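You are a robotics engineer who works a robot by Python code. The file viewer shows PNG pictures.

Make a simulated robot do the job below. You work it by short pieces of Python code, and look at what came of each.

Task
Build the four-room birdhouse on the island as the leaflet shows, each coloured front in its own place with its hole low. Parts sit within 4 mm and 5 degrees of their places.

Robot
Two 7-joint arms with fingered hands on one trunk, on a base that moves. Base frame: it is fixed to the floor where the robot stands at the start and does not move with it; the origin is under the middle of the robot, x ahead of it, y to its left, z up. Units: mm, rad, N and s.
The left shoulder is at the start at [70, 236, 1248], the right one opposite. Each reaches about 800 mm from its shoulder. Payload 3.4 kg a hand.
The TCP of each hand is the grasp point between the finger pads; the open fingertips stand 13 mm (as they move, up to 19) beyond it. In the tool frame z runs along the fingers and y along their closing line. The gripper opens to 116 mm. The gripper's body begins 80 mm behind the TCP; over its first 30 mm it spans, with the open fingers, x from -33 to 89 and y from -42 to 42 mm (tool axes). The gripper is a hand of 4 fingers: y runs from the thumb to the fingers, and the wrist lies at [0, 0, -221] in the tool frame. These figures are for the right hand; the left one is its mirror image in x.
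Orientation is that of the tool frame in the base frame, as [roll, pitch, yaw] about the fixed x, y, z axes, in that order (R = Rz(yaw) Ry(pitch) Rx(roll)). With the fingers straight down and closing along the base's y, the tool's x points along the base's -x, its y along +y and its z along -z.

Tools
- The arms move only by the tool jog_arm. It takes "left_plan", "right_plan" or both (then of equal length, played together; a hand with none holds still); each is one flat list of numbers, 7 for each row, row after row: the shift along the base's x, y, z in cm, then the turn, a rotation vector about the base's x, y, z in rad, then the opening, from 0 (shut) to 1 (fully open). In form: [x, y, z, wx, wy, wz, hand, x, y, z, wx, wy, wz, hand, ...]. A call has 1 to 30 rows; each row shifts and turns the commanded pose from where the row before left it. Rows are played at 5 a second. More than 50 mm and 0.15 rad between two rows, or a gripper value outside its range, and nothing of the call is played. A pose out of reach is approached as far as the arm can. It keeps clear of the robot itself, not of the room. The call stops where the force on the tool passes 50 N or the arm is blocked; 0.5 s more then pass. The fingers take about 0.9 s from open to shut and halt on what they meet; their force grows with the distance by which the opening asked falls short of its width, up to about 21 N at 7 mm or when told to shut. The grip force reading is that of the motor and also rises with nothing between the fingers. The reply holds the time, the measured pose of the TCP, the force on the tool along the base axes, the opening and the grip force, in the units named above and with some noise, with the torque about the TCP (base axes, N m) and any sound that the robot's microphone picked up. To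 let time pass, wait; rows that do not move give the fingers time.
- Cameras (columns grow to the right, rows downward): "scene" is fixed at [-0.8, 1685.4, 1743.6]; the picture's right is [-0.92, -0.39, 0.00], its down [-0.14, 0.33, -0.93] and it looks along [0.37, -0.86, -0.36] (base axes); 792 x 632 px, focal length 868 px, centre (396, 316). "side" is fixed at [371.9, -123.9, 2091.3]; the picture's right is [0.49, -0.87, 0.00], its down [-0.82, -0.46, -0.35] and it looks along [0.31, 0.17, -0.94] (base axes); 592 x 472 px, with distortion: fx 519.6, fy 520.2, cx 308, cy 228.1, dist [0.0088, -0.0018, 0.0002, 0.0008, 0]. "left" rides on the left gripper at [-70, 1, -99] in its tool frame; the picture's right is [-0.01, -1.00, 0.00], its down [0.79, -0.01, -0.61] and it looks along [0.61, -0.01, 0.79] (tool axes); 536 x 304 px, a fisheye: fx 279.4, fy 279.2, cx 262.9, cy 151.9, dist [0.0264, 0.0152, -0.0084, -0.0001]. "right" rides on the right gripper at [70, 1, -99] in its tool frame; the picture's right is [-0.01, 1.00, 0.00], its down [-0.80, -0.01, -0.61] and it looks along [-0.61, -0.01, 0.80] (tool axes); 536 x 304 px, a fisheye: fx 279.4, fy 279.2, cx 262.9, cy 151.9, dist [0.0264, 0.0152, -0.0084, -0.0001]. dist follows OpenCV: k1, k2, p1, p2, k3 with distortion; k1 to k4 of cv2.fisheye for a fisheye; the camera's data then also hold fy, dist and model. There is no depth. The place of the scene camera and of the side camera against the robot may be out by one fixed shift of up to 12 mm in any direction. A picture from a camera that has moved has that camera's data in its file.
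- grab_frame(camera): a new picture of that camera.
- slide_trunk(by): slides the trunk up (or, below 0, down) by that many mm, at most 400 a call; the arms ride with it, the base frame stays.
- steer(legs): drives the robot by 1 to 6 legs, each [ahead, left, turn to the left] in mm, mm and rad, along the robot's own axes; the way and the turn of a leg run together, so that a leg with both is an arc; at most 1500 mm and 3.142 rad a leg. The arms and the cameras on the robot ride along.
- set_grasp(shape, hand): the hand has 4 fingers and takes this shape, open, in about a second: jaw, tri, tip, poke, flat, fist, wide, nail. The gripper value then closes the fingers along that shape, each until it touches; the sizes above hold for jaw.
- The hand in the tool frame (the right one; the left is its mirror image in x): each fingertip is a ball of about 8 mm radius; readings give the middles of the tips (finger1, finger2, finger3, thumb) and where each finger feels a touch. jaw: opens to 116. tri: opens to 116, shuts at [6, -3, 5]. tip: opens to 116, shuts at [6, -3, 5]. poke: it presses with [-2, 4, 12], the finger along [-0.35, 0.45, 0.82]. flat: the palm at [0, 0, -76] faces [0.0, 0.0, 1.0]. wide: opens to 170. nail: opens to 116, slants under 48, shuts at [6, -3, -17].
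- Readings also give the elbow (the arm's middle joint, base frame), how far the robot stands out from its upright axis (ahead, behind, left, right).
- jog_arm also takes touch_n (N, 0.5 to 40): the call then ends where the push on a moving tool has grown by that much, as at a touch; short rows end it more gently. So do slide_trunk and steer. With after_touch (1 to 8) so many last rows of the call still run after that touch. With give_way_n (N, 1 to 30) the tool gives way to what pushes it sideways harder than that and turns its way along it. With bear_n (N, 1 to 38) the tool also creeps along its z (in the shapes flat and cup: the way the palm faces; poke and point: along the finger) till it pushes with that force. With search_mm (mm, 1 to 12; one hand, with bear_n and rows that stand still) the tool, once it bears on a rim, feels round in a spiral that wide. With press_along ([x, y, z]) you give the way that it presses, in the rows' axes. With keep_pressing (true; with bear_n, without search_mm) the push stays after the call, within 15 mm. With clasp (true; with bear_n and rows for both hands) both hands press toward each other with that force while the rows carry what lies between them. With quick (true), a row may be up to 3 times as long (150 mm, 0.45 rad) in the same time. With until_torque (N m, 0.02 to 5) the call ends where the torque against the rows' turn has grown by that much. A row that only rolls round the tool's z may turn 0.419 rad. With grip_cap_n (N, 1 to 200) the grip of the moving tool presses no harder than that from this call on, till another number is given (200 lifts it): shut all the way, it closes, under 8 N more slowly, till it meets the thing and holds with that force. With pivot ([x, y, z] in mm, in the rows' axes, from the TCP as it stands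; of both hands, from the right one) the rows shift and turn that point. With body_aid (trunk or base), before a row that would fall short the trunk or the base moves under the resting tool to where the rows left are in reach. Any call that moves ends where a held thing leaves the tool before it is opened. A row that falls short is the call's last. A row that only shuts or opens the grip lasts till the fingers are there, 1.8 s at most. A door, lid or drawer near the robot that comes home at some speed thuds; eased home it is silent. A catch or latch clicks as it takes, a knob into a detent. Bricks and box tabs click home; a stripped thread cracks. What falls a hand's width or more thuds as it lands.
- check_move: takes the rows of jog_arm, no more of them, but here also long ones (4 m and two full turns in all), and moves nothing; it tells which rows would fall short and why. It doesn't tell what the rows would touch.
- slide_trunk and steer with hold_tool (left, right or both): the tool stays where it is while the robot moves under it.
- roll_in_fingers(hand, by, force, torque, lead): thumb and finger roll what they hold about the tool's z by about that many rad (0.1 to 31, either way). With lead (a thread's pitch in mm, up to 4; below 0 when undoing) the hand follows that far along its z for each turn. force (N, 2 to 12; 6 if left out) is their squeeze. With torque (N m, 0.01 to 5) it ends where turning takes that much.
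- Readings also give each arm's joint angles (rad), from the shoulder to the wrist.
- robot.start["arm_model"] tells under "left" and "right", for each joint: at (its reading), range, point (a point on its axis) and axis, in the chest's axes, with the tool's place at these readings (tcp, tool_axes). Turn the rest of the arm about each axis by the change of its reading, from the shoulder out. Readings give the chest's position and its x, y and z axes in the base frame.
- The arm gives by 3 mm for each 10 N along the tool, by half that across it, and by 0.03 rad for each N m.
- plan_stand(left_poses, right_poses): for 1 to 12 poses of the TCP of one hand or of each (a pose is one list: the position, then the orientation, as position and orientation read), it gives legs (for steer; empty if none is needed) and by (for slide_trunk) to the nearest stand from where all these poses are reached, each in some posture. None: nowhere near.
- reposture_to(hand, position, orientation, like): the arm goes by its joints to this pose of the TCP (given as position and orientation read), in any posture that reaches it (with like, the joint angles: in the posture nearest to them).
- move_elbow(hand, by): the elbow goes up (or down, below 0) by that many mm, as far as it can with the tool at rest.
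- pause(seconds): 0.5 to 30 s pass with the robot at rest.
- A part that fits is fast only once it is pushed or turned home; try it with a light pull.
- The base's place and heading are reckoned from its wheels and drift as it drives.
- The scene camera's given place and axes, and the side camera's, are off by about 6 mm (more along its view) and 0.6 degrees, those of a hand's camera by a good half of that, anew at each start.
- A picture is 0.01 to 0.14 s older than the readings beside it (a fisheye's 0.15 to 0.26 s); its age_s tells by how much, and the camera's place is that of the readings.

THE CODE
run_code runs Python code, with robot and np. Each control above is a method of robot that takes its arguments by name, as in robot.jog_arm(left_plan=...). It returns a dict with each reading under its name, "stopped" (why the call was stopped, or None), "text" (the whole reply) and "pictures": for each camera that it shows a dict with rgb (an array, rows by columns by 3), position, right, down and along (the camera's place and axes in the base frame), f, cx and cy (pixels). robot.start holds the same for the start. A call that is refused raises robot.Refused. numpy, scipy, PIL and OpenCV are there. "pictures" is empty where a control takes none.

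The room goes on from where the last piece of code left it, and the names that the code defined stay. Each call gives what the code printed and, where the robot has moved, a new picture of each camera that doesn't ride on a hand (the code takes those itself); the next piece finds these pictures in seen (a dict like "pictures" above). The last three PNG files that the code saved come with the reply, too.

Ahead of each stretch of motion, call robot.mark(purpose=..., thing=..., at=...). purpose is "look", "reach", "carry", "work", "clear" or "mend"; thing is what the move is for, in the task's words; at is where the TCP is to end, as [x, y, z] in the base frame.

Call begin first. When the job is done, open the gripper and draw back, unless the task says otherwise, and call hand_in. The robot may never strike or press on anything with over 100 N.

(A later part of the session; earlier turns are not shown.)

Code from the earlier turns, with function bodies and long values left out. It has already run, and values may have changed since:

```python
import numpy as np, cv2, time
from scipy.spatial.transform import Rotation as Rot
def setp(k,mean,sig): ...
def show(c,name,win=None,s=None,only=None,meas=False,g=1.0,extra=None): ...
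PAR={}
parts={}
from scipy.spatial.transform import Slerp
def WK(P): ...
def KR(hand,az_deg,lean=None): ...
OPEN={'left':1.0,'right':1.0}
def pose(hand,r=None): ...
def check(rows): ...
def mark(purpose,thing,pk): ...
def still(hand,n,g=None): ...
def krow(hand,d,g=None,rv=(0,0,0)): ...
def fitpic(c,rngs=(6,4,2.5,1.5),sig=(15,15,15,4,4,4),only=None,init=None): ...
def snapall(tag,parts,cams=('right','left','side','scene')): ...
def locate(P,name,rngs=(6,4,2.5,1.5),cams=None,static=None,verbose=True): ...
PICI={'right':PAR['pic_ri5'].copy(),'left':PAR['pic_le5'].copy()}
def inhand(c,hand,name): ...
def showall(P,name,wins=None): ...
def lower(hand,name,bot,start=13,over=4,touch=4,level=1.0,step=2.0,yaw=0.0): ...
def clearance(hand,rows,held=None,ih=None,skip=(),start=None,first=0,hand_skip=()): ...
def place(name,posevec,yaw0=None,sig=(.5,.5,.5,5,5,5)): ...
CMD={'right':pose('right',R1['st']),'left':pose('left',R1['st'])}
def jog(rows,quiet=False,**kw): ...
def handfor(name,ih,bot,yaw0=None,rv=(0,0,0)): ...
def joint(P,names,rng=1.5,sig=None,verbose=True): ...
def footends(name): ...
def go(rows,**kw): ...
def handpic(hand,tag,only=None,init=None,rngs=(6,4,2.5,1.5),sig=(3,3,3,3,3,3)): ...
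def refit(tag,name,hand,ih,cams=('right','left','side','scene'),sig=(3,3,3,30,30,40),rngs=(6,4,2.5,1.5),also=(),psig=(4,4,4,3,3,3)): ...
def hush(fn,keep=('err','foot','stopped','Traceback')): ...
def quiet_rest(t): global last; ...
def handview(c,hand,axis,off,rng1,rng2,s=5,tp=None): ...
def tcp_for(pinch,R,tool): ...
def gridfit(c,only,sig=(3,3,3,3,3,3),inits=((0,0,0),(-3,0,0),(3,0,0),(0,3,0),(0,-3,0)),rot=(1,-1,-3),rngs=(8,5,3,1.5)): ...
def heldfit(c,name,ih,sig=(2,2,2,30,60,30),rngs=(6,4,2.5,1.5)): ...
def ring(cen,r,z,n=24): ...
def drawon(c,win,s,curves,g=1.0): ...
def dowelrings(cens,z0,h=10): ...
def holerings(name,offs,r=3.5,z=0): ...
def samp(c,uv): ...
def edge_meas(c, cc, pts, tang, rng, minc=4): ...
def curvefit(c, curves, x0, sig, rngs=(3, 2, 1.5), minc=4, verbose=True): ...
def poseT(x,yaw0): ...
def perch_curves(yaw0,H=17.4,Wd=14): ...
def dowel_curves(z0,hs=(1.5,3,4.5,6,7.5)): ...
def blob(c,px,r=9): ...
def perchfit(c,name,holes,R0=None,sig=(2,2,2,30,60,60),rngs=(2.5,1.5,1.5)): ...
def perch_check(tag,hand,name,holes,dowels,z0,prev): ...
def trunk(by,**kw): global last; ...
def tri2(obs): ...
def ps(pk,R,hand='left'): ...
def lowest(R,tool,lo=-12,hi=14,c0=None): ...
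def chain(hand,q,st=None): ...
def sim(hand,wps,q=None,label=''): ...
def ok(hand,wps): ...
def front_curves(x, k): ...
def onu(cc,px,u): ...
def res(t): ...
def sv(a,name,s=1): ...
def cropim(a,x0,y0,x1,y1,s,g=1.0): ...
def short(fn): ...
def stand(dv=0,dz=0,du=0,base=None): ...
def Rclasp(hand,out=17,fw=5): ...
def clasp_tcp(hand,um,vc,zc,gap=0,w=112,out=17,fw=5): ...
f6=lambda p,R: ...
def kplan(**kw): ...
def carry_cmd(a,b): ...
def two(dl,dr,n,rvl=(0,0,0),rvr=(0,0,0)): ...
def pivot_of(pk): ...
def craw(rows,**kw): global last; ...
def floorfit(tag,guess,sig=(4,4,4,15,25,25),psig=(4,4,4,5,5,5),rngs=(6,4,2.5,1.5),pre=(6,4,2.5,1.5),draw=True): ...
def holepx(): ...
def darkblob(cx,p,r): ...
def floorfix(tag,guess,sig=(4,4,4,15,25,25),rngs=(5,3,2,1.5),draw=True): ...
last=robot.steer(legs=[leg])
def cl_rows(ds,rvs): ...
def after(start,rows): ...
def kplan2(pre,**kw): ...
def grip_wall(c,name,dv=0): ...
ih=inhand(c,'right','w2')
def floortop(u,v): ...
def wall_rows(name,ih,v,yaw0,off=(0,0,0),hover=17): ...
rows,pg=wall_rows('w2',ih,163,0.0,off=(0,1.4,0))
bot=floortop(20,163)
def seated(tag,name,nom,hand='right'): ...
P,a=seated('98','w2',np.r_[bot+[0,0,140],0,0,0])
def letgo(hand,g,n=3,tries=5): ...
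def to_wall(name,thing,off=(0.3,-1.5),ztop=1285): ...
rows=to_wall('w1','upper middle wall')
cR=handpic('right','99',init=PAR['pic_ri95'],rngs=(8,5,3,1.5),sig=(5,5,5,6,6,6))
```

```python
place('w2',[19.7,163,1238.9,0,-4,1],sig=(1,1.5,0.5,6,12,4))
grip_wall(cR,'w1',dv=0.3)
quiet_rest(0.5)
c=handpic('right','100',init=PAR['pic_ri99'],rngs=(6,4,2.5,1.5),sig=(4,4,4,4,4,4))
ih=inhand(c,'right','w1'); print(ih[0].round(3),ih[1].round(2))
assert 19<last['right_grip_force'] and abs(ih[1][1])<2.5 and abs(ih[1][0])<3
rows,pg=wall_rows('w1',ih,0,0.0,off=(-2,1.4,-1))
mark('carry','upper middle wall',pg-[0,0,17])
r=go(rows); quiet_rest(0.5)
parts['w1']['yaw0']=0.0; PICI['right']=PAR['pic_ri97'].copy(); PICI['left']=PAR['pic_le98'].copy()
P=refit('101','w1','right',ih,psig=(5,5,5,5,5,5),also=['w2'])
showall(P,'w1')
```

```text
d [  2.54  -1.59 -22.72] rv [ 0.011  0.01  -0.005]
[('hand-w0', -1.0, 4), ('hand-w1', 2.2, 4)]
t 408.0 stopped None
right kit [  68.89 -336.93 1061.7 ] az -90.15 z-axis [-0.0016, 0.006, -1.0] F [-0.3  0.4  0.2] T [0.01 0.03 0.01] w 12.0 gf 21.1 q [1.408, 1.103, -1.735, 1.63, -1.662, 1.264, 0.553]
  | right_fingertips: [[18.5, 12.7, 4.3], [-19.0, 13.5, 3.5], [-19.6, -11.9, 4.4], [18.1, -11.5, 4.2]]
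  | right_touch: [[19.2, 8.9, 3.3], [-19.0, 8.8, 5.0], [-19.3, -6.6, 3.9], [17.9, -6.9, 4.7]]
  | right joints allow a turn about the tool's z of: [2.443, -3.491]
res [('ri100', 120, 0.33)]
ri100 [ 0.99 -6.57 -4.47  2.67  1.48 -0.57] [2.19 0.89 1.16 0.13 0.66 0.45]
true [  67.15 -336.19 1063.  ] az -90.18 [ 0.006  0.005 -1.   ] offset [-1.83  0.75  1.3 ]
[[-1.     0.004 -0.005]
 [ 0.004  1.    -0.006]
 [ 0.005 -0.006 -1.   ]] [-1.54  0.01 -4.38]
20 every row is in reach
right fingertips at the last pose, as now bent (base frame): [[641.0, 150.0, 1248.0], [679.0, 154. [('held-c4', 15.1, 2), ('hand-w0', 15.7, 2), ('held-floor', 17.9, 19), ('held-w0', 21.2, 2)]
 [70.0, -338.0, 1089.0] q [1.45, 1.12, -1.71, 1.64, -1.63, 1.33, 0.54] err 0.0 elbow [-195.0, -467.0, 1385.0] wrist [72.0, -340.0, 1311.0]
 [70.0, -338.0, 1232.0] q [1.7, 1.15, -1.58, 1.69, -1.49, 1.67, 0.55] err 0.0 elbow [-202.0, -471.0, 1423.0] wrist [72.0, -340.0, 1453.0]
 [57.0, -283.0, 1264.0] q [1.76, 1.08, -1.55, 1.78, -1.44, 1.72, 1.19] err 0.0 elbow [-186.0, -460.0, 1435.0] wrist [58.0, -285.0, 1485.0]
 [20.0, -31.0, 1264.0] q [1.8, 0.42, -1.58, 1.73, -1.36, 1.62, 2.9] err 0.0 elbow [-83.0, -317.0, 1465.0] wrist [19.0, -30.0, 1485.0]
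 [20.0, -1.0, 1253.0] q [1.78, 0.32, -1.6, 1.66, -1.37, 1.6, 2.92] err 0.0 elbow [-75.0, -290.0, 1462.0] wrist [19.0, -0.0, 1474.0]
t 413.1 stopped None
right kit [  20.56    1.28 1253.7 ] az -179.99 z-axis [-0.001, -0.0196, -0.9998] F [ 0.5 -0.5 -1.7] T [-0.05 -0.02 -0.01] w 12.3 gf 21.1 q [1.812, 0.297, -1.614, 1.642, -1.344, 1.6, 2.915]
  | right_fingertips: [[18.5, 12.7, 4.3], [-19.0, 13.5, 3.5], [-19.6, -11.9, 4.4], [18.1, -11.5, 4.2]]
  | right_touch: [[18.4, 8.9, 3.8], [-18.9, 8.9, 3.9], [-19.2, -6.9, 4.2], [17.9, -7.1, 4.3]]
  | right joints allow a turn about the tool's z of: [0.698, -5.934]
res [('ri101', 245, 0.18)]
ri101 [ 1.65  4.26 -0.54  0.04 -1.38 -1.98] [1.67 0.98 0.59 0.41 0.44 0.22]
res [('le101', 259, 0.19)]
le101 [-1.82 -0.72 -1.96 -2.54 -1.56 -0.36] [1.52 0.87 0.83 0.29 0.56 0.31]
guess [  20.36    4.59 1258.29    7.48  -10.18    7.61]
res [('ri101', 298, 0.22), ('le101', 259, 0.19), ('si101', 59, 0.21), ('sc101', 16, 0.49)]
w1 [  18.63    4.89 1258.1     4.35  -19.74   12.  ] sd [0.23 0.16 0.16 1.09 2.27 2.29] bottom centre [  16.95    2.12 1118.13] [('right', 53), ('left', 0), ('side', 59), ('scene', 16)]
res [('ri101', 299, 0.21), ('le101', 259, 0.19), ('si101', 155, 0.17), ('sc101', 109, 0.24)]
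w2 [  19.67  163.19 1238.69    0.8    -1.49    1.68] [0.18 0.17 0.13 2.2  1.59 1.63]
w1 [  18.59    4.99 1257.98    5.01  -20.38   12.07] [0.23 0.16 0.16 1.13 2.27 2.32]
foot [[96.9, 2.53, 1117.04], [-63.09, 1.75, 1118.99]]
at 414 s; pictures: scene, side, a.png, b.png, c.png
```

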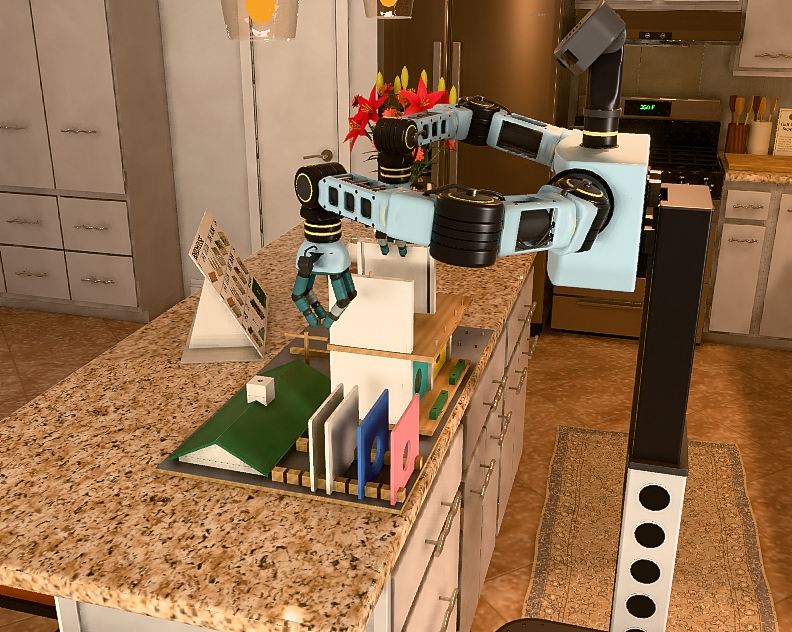

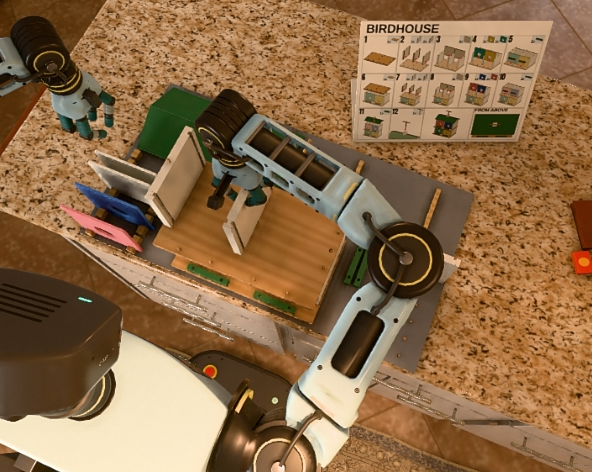

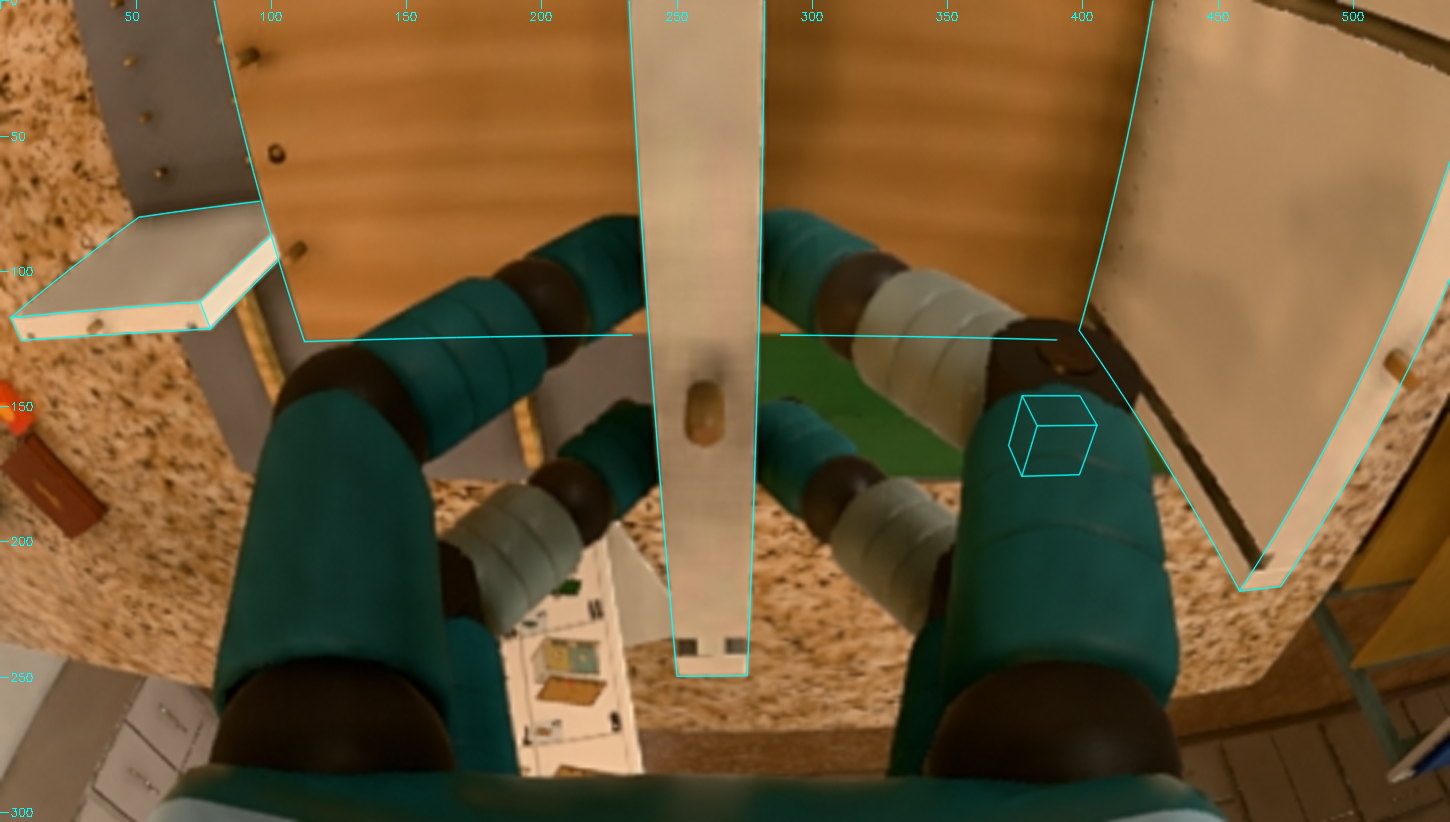

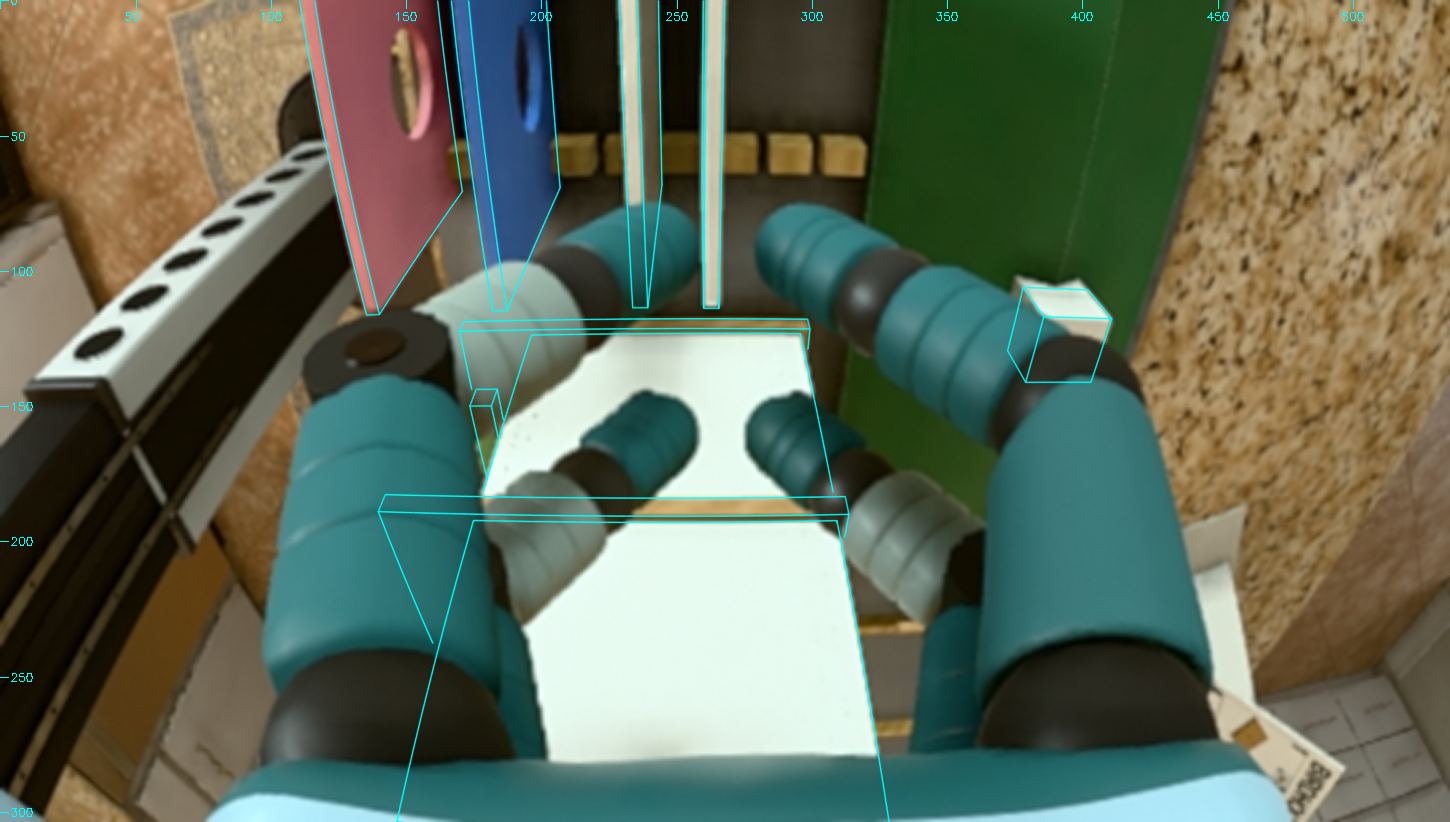

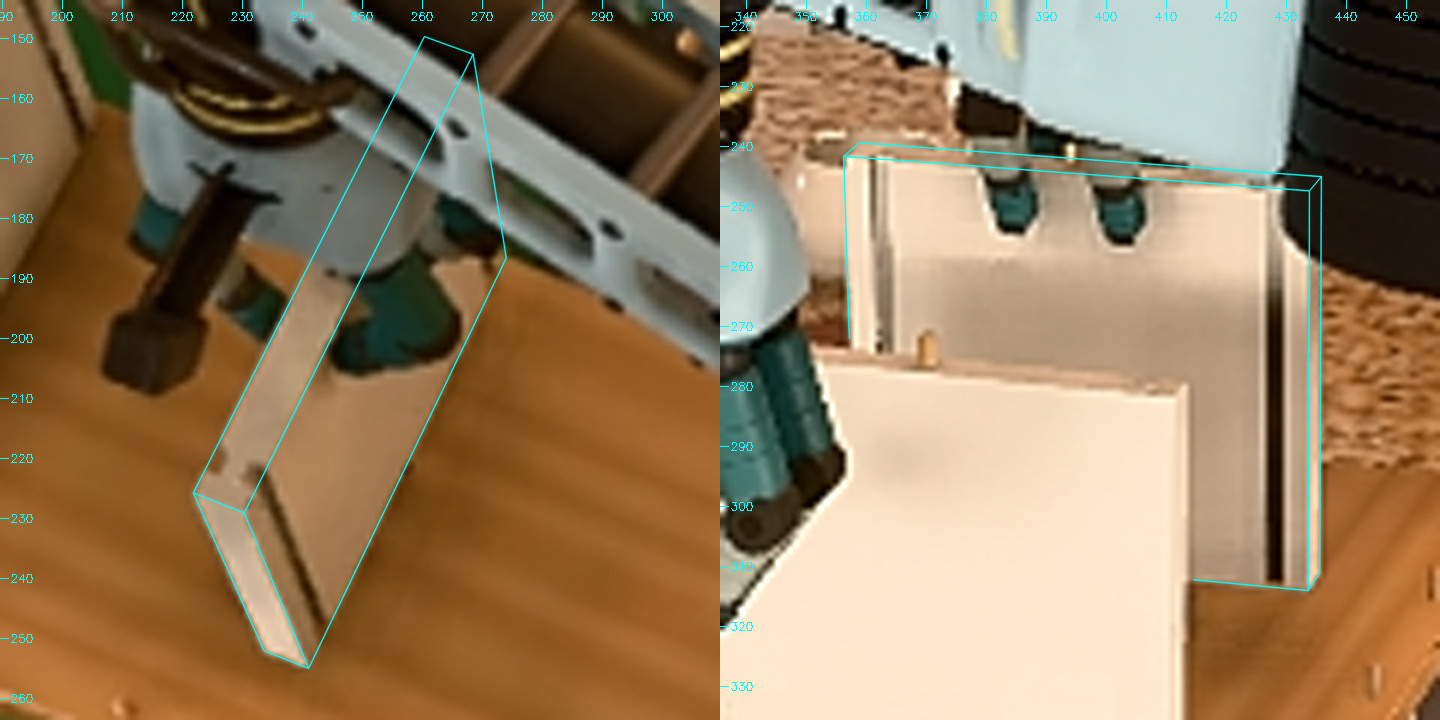

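```python
place('w2',PAR[parts['w2']['pose']].copy())
bot=floortop(20,0); print(bot)
h=lower('right','w1',bot,start=14,level=0.75,yaw=0.0006)
quiet_rest(0.5)
P,a=seated('102','w1',np.r_[bot+[0,0,140+max(h,0)],0,0,0])
```

```text
[  19.37    -0.069 1099.437]
t 415.6 stopped stopped in row 8 (right hand): the force on the tool changed by as much as was asked; the commanded pose now lies on the row's line, as far along as the tool got
right kit [  20.97   -2.09 1245.8 ] az 179.55 z-axis [0.0119, -0.0067, -0.9999] F [ 0.4 -0.2 -0.5] T [-0.01  0.05  0.01] w 12.5 gf 21.5 q [1.803, 0.326, -1.621, 1.677, -1.365, 1.574, 2.927]
  | right_fingertips: [[18.5, 12.7, 4.3], [-19.0, 13.5, 3.5], [-19.6, -11.9, 4.4], [18.1, -11.5, 4.2]]
  | right_touch: [[19.1, 7.9, 4.3], [-18.9, 7.8, 3.7], [-19.5, -7.7, 4.1], [18.4, -8.4, 3.7]]
  | right joints allow a turn about the tool's z of: [0.698, -5.934]
  | stopped in row 8 (right hand): the force on the tool changed by as much as was asked; the commanded pose now lies on the row's line, as far along as the tool got
foot above seat 11.08 hand vs aim [-1.54 -1.72]
res [('le102', 256, 0.15)]
le102 [-1.52 -0.98 -2.55 -2.54 -1.48  0.04] [1.53 0.87 0.84 0.29 0.57 0.32]
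res [('ri102', 231, 0.27)]
ri102 [ 3.53  4.34 -2.83 -0.86 -2.11 -1.74] [1.76 1.42 0.57 0.56 0.46 0.21]
res [('ri102', 243, 0.25), ('le102', 256, 0.15), ('si102', 52, 0.2), ('sc102', 19, 0.35)]
w1 [  19.55   -0.92 1250.94   -0.21   -7.76   -1.12] sd [0.25 0.2  0.16 3.47 2.31 2.3 ] bottom centre [  19.71   -2.01 1110.94] [('right', 12), ('left', 0), ('side', 52), ('scene', 19)]
at 416 s; pictures: scene, side
```

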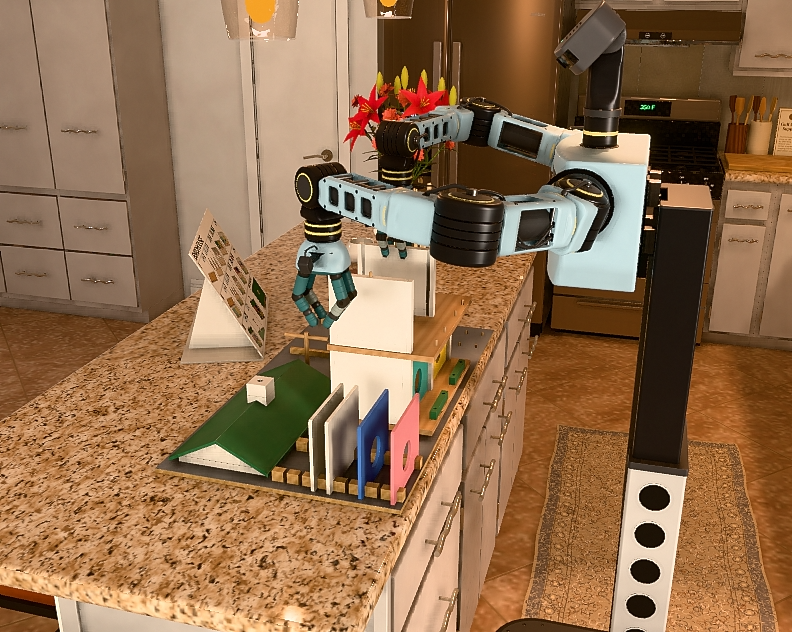

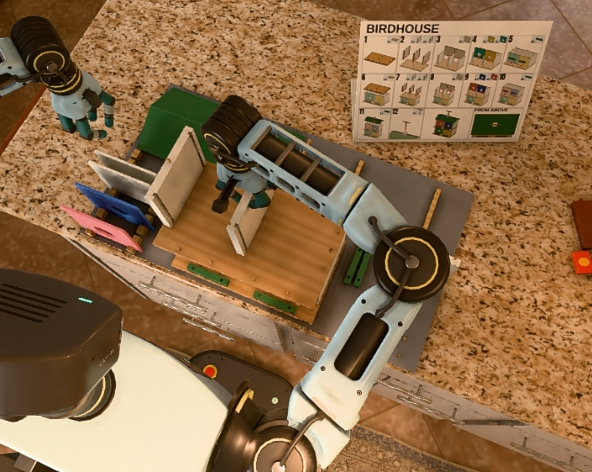

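```python
rows=np.array([krow('right',[-0.1,1.1,0.6]),krow('right',[-0.1,0.9,0])]+[krow('right',[0,0,-2])]*8)
r=jog({'right':rows},touch_n=4)
quiet_rest(0.5)
dz=WK(pose('right')[0])[2]-1245.8
P,a=seated('103','w1',np.r_[bot[:2],1250.9+dz,0,0,0])
```

```text
t 418.9 stopped stopped in row 10 (right hand): the force on the tool changed by as much as was asked; the commanded pose now lies on the row's line, as far along as the tool got
right kit [  22.03   -0.81 1234.9 ] az 179.55 z-axis [0.0119, -0.0067, -0.9999] F [ 1.  -0.2 -0.5] T [0.03 0.05 0.02] w 12.6 gf 21.2 q [1.784, 0.325, -1.637, 1.684, -1.386, 1.553, 2.934]
  | right_fingertips: [[18.5, 12.7, 4.3], [-19.0, 13.5, 3.5], [-19.6, -11.9, 4.4], [18.1, -11.5, 4.2]]
  | right_touch: [[19.4, 7.6, 3.5], [-19.0, 8.4, 3.7], [-19.3, -8.3, 3.7], [18.0, -8.0, 3.5]]
  | right joints allow a turn about the tool's z of: [0.0, -5.934]
  | stopped in row 10 (right hand): the force on the tool changed by as much as was asked; the commanded pose now lies on the row's line, as far along as the tool got
res [('le103', 257, 0.15)]
le103 [-1.86 -1.05 -2.91 -2.51 -1.51 -0.1 ] [1.51 0.85 0.82 0.28 0.56 0.31]
res [('ri103', 221, 0.3)]
ri103 [ 2.21  4.26 -1.83 -1.47 -2.55 -2.35] [1.75 1.34 0.55 0.52 0.44 0.18]
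res [('ri103', 263, 0.25), ('le103', 257, 0.15), ('si103', 53, 0.22), ('sc103', 18, 0.34)]
w1 [  19.64    0.16 1239.22    0.25    0.1     1.93] sd [0.19 0.16 0.16 1.16 2.39 2.15] bottom centre [  19.37    0.17 1099.22] [('right', 42), ('left', 0), ('side', 53), ('scene', 18)]
at 419 s; pictures: scene, side
```

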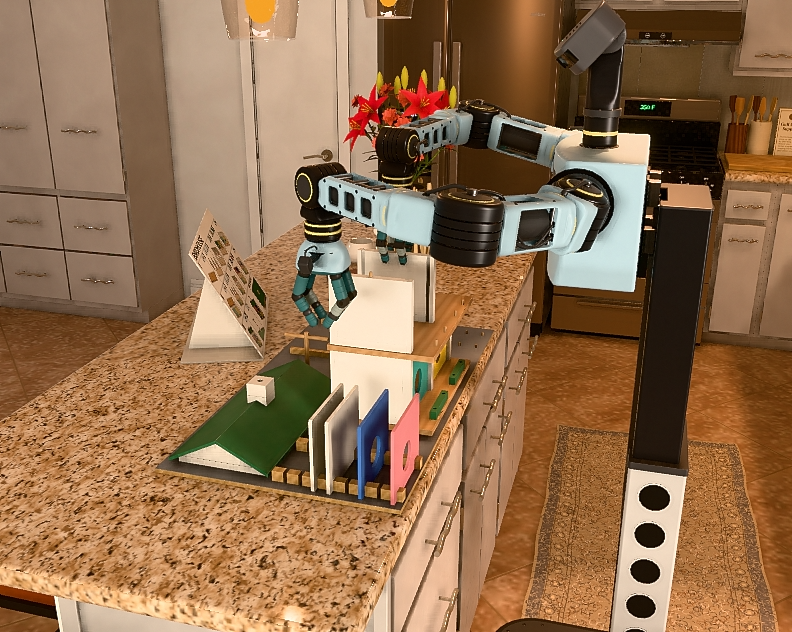

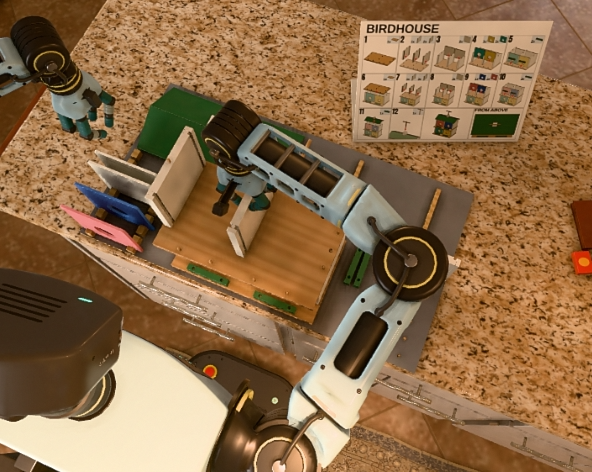

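```python
place('w1',PAR[parts['w1']['pose']].copy(),sig=(1,1.5,0.5,6,12,4))
mark('clear','upper middle wall',WK(CMD['right'][0])+[0,0,50])
letgo('right',30)
rows=to_wall('w0','upper right wall',off=(2,-2.5))
r=go(rows); OPEN['right']=20.5/116; quiet_rest(0.5)
cR=handpic('right','104',init=PAR['pic_ri99'],rngs=(8,5,3,1.5),sig=(5,5,5,6,6,6)); show(cR,'b.png',s=2.5)
```

```text
released None 31.0 [[18.7, 22.8, 3.7], [-19.0, 23.1, 4.6], [-19.3, -23.2, 3.9], [18.1, -22.8, 3.8]]
16 [('hand-w0', 8.8, 15), ('hand-w1', 13.8, 1)]
t 425.9 stopped None
right kit [ 107.18 -337.48 1086.1 ] az -89.69 z-axis [0.0086, -0.002, -1.0] F [ 0.4 -0.1 -0.1] T [-0.02  0.   -0.03] w 21.7 gf 0.0 q [1.447, 1.007, -1.695, 1.477, -1.625, 1.328, 0.48]
  | right_fingertips: [[19.4, 18.6, 5.0], [-19.6, 18.5, 3.6], [-18.5, -18.2, 4.7], [19.0, -19.2, 3.4]]
  | right joints allow a turn about the tool's z of: [2.443, -3.491]
res [('ri104', 82, 0.26)]
ri104 [ 5.23  0.99 -1.41  0.74  2.52  1.17] [3.37 3.87 3.07 0.58 0.91 1.05]
true [ 106.45 -335.1  1086.33] az -89.60 [ 0.009 -0.007 -1.   ] offset [-0.85  2.2   0.23]
at 426 s; pictures: scene, side, b.png
```

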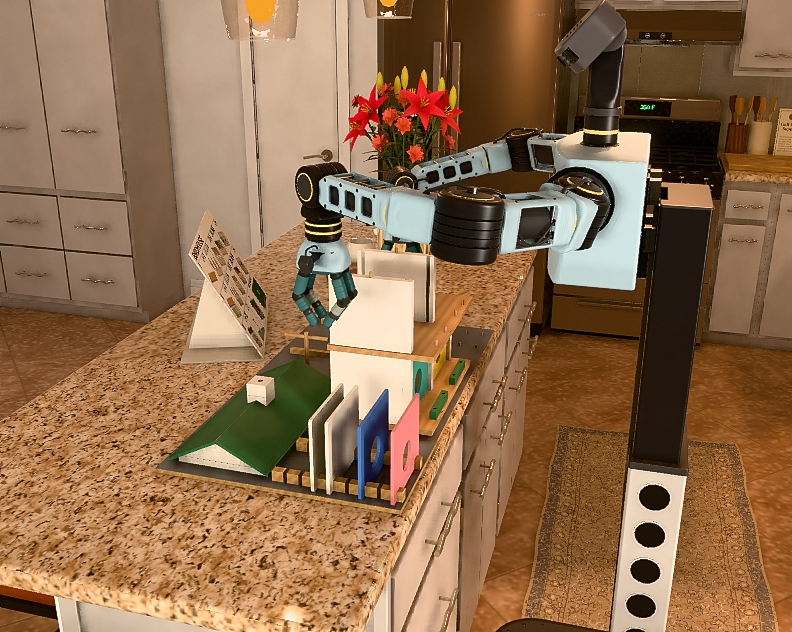

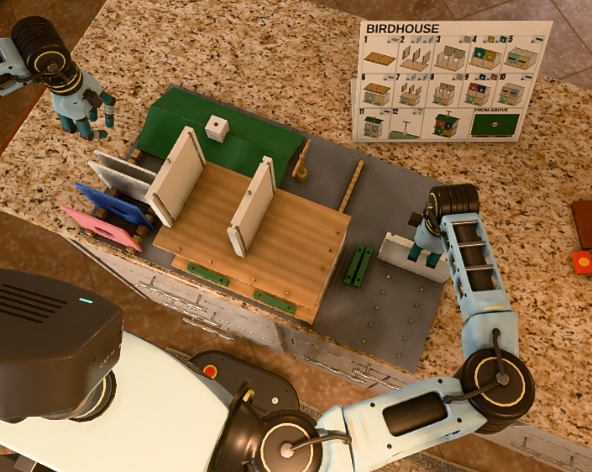

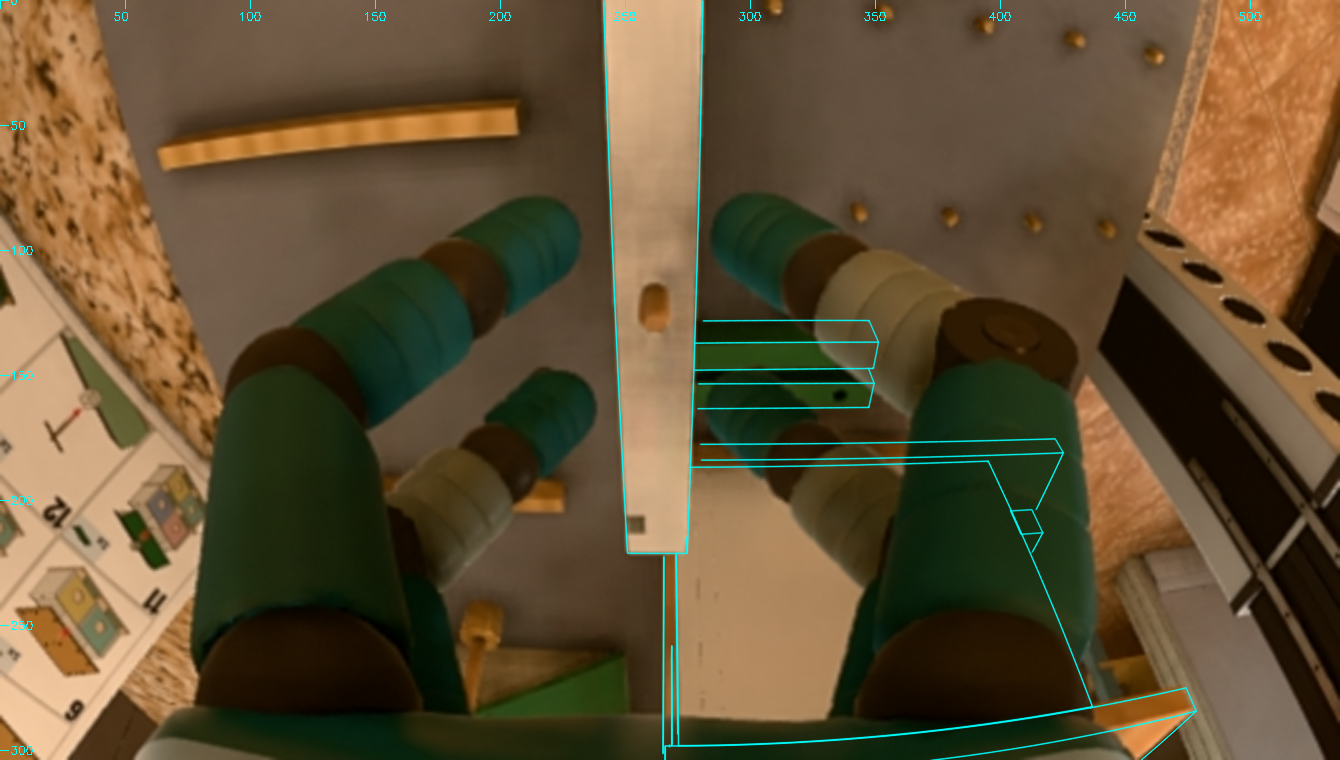

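```python
grip_wall(cR,'w0',dv=0.0)
quiet_rest(0.5)
c=handpic('right','105',init=PAR['pic_ri104'],rngs=(6,4,2.5,1.5),sig=(4,4,4,4,4,4))
ih=inhand(c,'right','w0'); print(ih[0].round(3),ih[1].round(2))
assert 19<last['right_grip_force'] and abs(ih[1][1])<2.5 and abs(ih[1][0])<3
def wall_rows(name,ih,v,yaw0,off=(0,0,0),hover=17):
    bot=floortop(20,v)+[0,0,hover]
    pg,Rg=handfor(name,ih,bot,yaw0); pg=WK(pg)-np.array(off)
    p0=WK(CMD['right'][0]); R0=CMD['right'][1]
    sl=Slerp([0,1],Rot.from_matrix([R0,Rg]))
    zt=pg[2]+10
    wps=[([p0[0],p0[1],1130],R0),([p0[0]-8,p0[1],1235],sl(0.45).as_matrix()),([pg[0]+15,pg[1]-50,zt],sl(0.92).as_matrix()),(pg+[0,-8,6],Rg),(pg,Rg)]
    pre=np.array([krow('right',[0,0,4]),krow('right',[0,0,9])])
    rows=kplan2({'right':pre},right=wps,blend=[25,25,15,4],v=40)
    print(len(rows['right']),check(rows)[:120],clearance('right',rows['right'],held=name,ih=ih,first=2,start=CMD['right']))
    return rows,pg
rows,pg=wall_rows('w0',ih,-163,np.pi,off=(0,1.5,0))
mark('carry','upper right wall',pg-[0,0,17])
r=go(rows); quiet_rest(0.5)
parts['w0']['yaw0']=np.pi; PICI['right']=np.zeros(6)
P=refit('106','w0','right',ih,psig=(5,5,5,5,5,5),also=['w1'])
showall(P,'w0')
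```

```text
d [  0.5    0.16 -23.33] rv [ 0.007  0.009 -0.007]
[('hand-w0', 2.2, 4)]
t 429.1 stopped None
right kit [ 109.57 -336.86 1062.2 ] az -90.21 z-axis [0.0046, 0.005, -1.0] F [-0.3  0.2  0.4] T [0.05 0.01 0.02] w 13.3 gf 20.9 q [1.4, 0.981, -1.702, 1.429, -1.627, 1.278, 0.471]
  | right_fingertips: [[18.2, 12.1, 4.1], [-19.2, 13.0, 4.2], [-18.8, -12.5, 4.0], [17.4, -13.0, 4.1]]
  | right_touch: [[19.2, 7.3, 4.8], [-19.0, 8.3, 4.5], [-19.2, -7.9, 3.5], [17.5, -8.2, 3.3]]
  | right joints allow a turn about the tool's z of: [2.443, -3.316]
res [('ri105', 66, 0.23)]
ri105 [ 0.05 -2.26  7.76  4.21  0.81 -0.74] [3.48 2.47 2.37 0.3  0.83 0.64]
true [ 105.7  -336.53 1063.37] az -90.58 [ 0.003  0.007 -1.   ] offset [-3.98  0.23  1.07]
[[-1.     0.011 -0.007]
 [ 0.011  1.    -0.003]
 [ 0.007 -0.003 -1.   ]] [-1.64 -1.24 -3.99]
17 every row is in reach
right fingertips at the last pose, as now bent (base frame): [[702.0, -35.0, 1248.0], [664.0, -39. [('held-c4', 15.7, 2), ('held-floor', 16.9, 16)]
t 434.5 stopped None
right kit [  20.37 -163.82 1250.2 ] az -0.31 z-axis [-0.0039, 0.0166, -0.9999] F [ 0.8 -0.9 -1.4] T [0.03 0.02 0.03] w 13.4 gf 20.8 q [1.749, 0.873, -1.541, 1.953, -1.395, 1.667, -0.469]
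  | right_fingertips: [[18.8, 12.7, 4.8], [-19.2, 13.0, 4.2], [-18.8, -12.5, 4.0], [19.6, -13.1, 3.6]]
  | right_touch: [[20.0, 7.4, 4.9], [-18.9, 8.7, 4.2], [-19.3, -7.5, 4.3], [19.1, -8.1, 2.8]]
  | right joints allow a turn about the tool's z of: [3.491, -2.443]
res [('ri106', 88, 0.13)]
ri106 [-2.78  2.32  2.27 -1.76 -0.88 -0.26] [2.97 1.36 2.02 0.66 1.03 0.6 ]
res [('le106', 256, 0.17)]
le106 [-0.8   0.09 -5.33 -2.7  -2.88  1.1 ] [1.53 0.8  0.72 0.27 0.58 0.28]
guess [  19.83 -161.43 1254.19    4.77   10.77   -0.26]
res [('ri106', 137, 0.28), ('le106', 256, 0.17), ('si106', 47, 0.21), ('sc106', 5, 3.9)]
w0 [  21.   -163.01 1253.4     3.91    6.86   -7.81] sd [0.29 0.18 0.28 1.65 2.24 3.28] bottom centre [  22.09 -162.05 1113.41] [('right', 49), ('left', 0), ('side', 47), ('scene', 5)]
res [('ri106', 139, 0.29), ('le106', 256, 0.17), ('si106', 150, 0.17), ('sc106', 34, 0.36)]
w1 [  19.45    0.02 1238.76    2.96    3.3     1.93] [0.19 0.15 0.19 2.08 1.99 2.13]
w0 [  21.04 -163.1  1253.2     2.27    7.18   -7.69] [0.3  0.19 0.33 1.71 2.25 3.28]
foot [[102.12, -161.91, 1113.83], [-57.88, -162.27, 1112.6]]
at 435 s; pictures: scene, side, a.png, b.png, c.png
```

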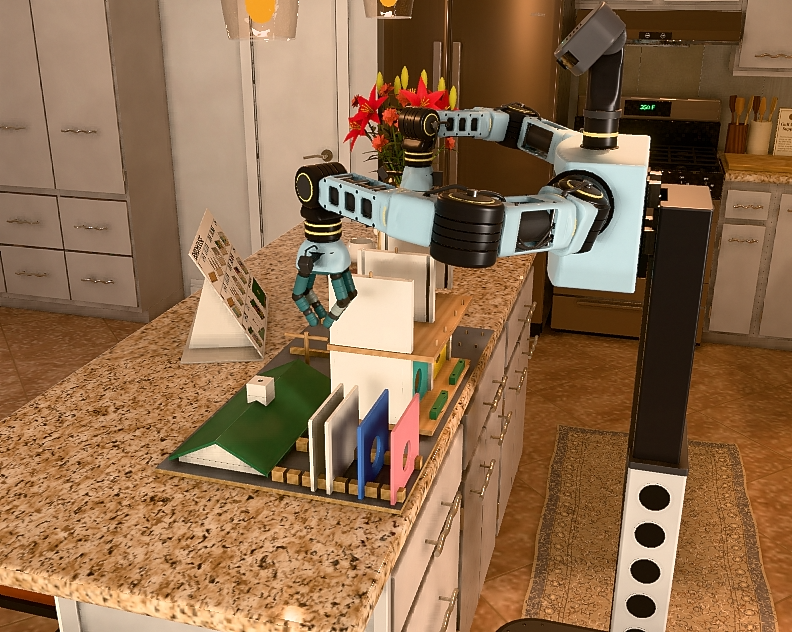

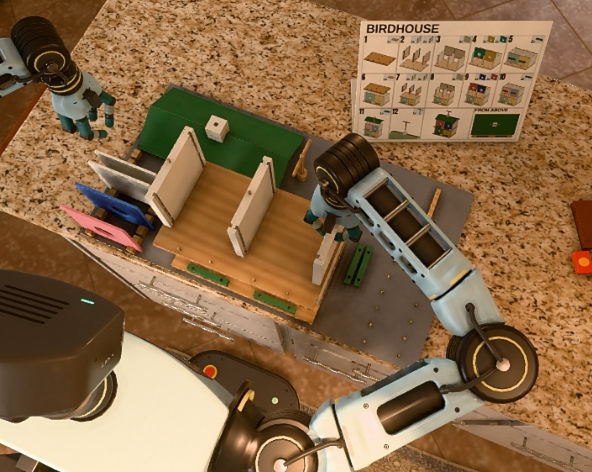

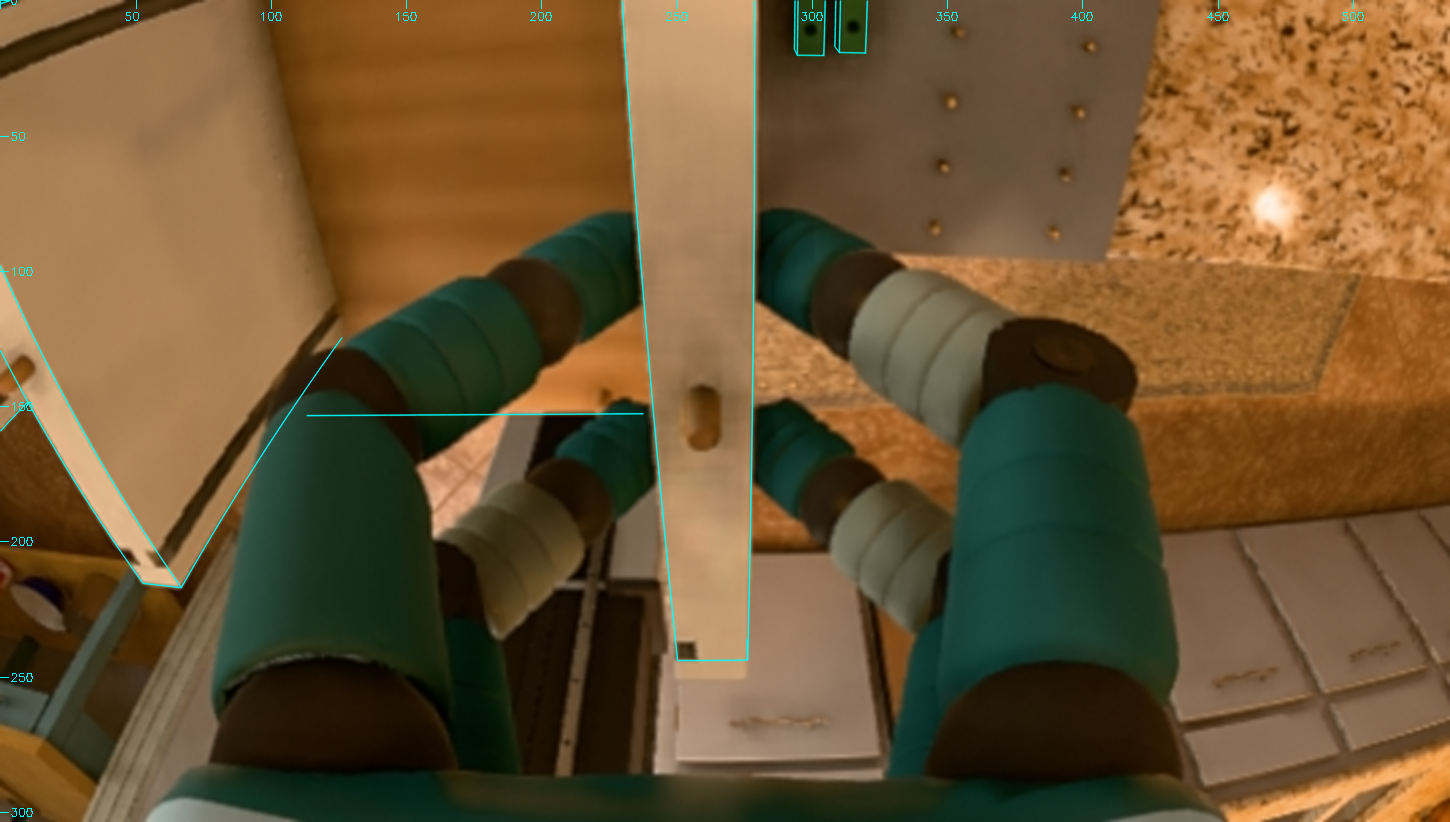

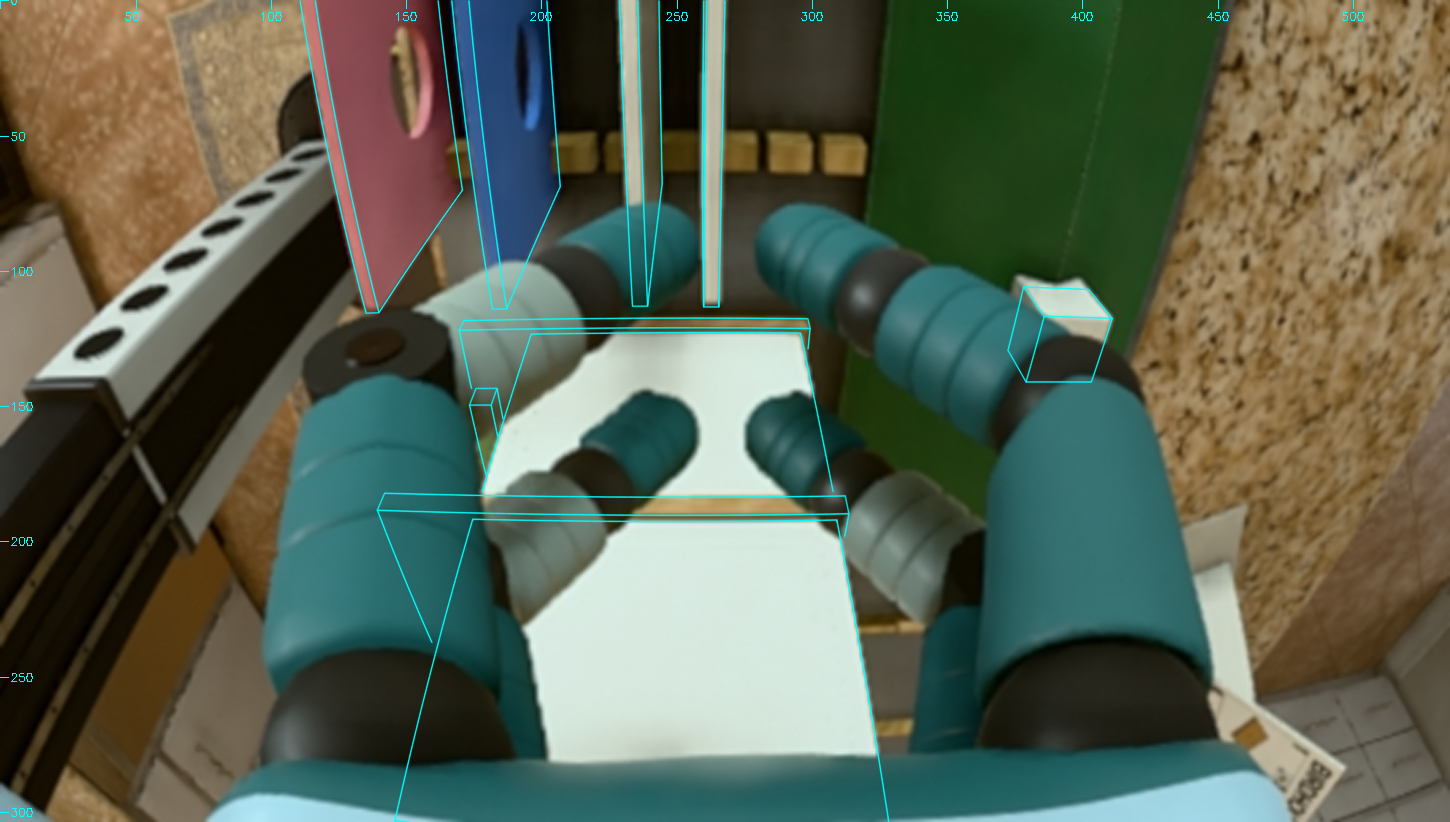

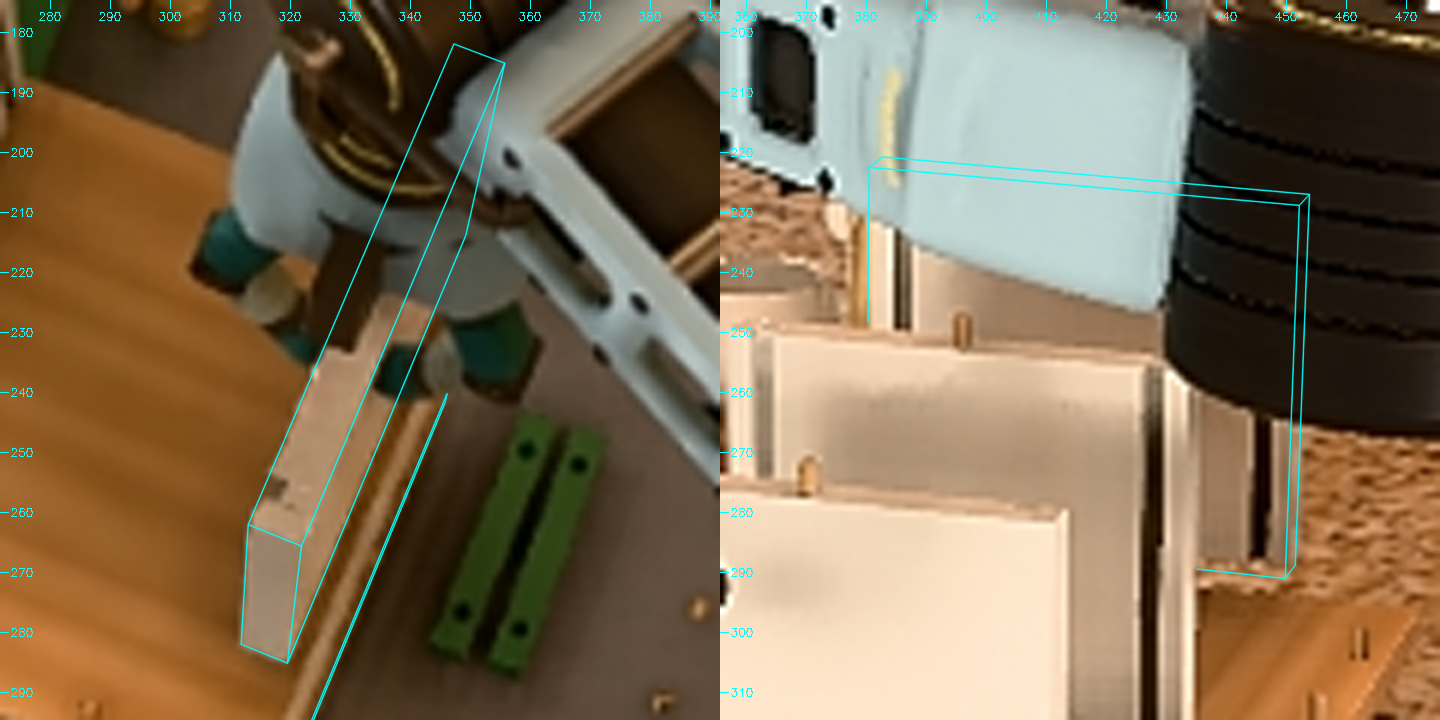

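```python
key=parts['w0']['pose']
for init in ([17.5,-163,1255,3,8,0,],[18.5,-163,1256.5,3,8,0]):
    setp(key,init,(3,3,3,30,30,30))
    fitpic(P['right'],rngs=(3,1.5),sig=(5,5,5,5,5,5),only=[n for n in parts if n!='w0'],init=PAR['pic_ri106'].copy())
    locate(P,'w0',rngs=(2.5,2,1.5)); joint(P,['w0'])
    print(footends('w0').round(2))
showall(P,'w0')
```

```text
res [('ri106', 62, 0.12)]
ri106 [-1.09  1.29  2.63 -1.47 -0.58  0.53] [3.02 1.36 2.03 0.68 1.04 0.62]
res [('ri106', 121, 0.2), ('le106', 256, 0.17), ('si106', 150, 0.17), ('sc106', 34, 0.35)]
w0 [  20.2  -163.56 1256.72    1.23    8.6    -3.87] sd [0.27 0.18 0.26 1.6  2.21 2.89] bottom centre [  20.74 -162.36 1116.73] [('right', 59), ('left', 0), ('side', 47), ('scene', 5)]
res [('ri106', 120, 0.2), ('le106', 256, 0.17), ('si106', 150, 0.16), ('sc106', 34, 0.35)]
w0 [  20.19 -163.56 1256.73    1.27    8.6    -3.98] [0.27 0.18 0.26 1.59 2.21 2.92]
[[ 100.75 -162.25 1117.06]
 [ -59.25 -162.46 1116.42]]
res [('ri106', 61, 0.12)]
ri106 [-1.02  1.29  2.71 -1.42 -0.54  0.49] [3.02 1.36 2.04 0.67 1.05 0.62]
res [('ri106', 117, 0.2), ('le106', 256, 0.17), ('si106', 150, 0.16), ('sc106', 34, 0.36)]
w0 [  20.2  -163.57 1256.77    1.12    8.64   -3.82] sd [0.27 0.18 0.26 1.6  2.21 2.89] bottom centre [  20.73 -162.36 1116.77] [('right', 56), ('left', 0), ('side', 47), ('scene', 5)]
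res [('ri106', 120, 0.2), ('le106', 256, 0.17), ('si106', 150, 0.16), ('sc106', 34, 0.36)]
w0 [  20.22 -163.59 1256.78    0.64    8.61   -3.78] [0.27 0.18 0.26 1.56 2.21 2.92]
[[ 100.75 -162.33 1117.08]
 [ -59.25 -162.43 1116.48]]
at 435 s; pictures: a.png, b.png, c.png
```

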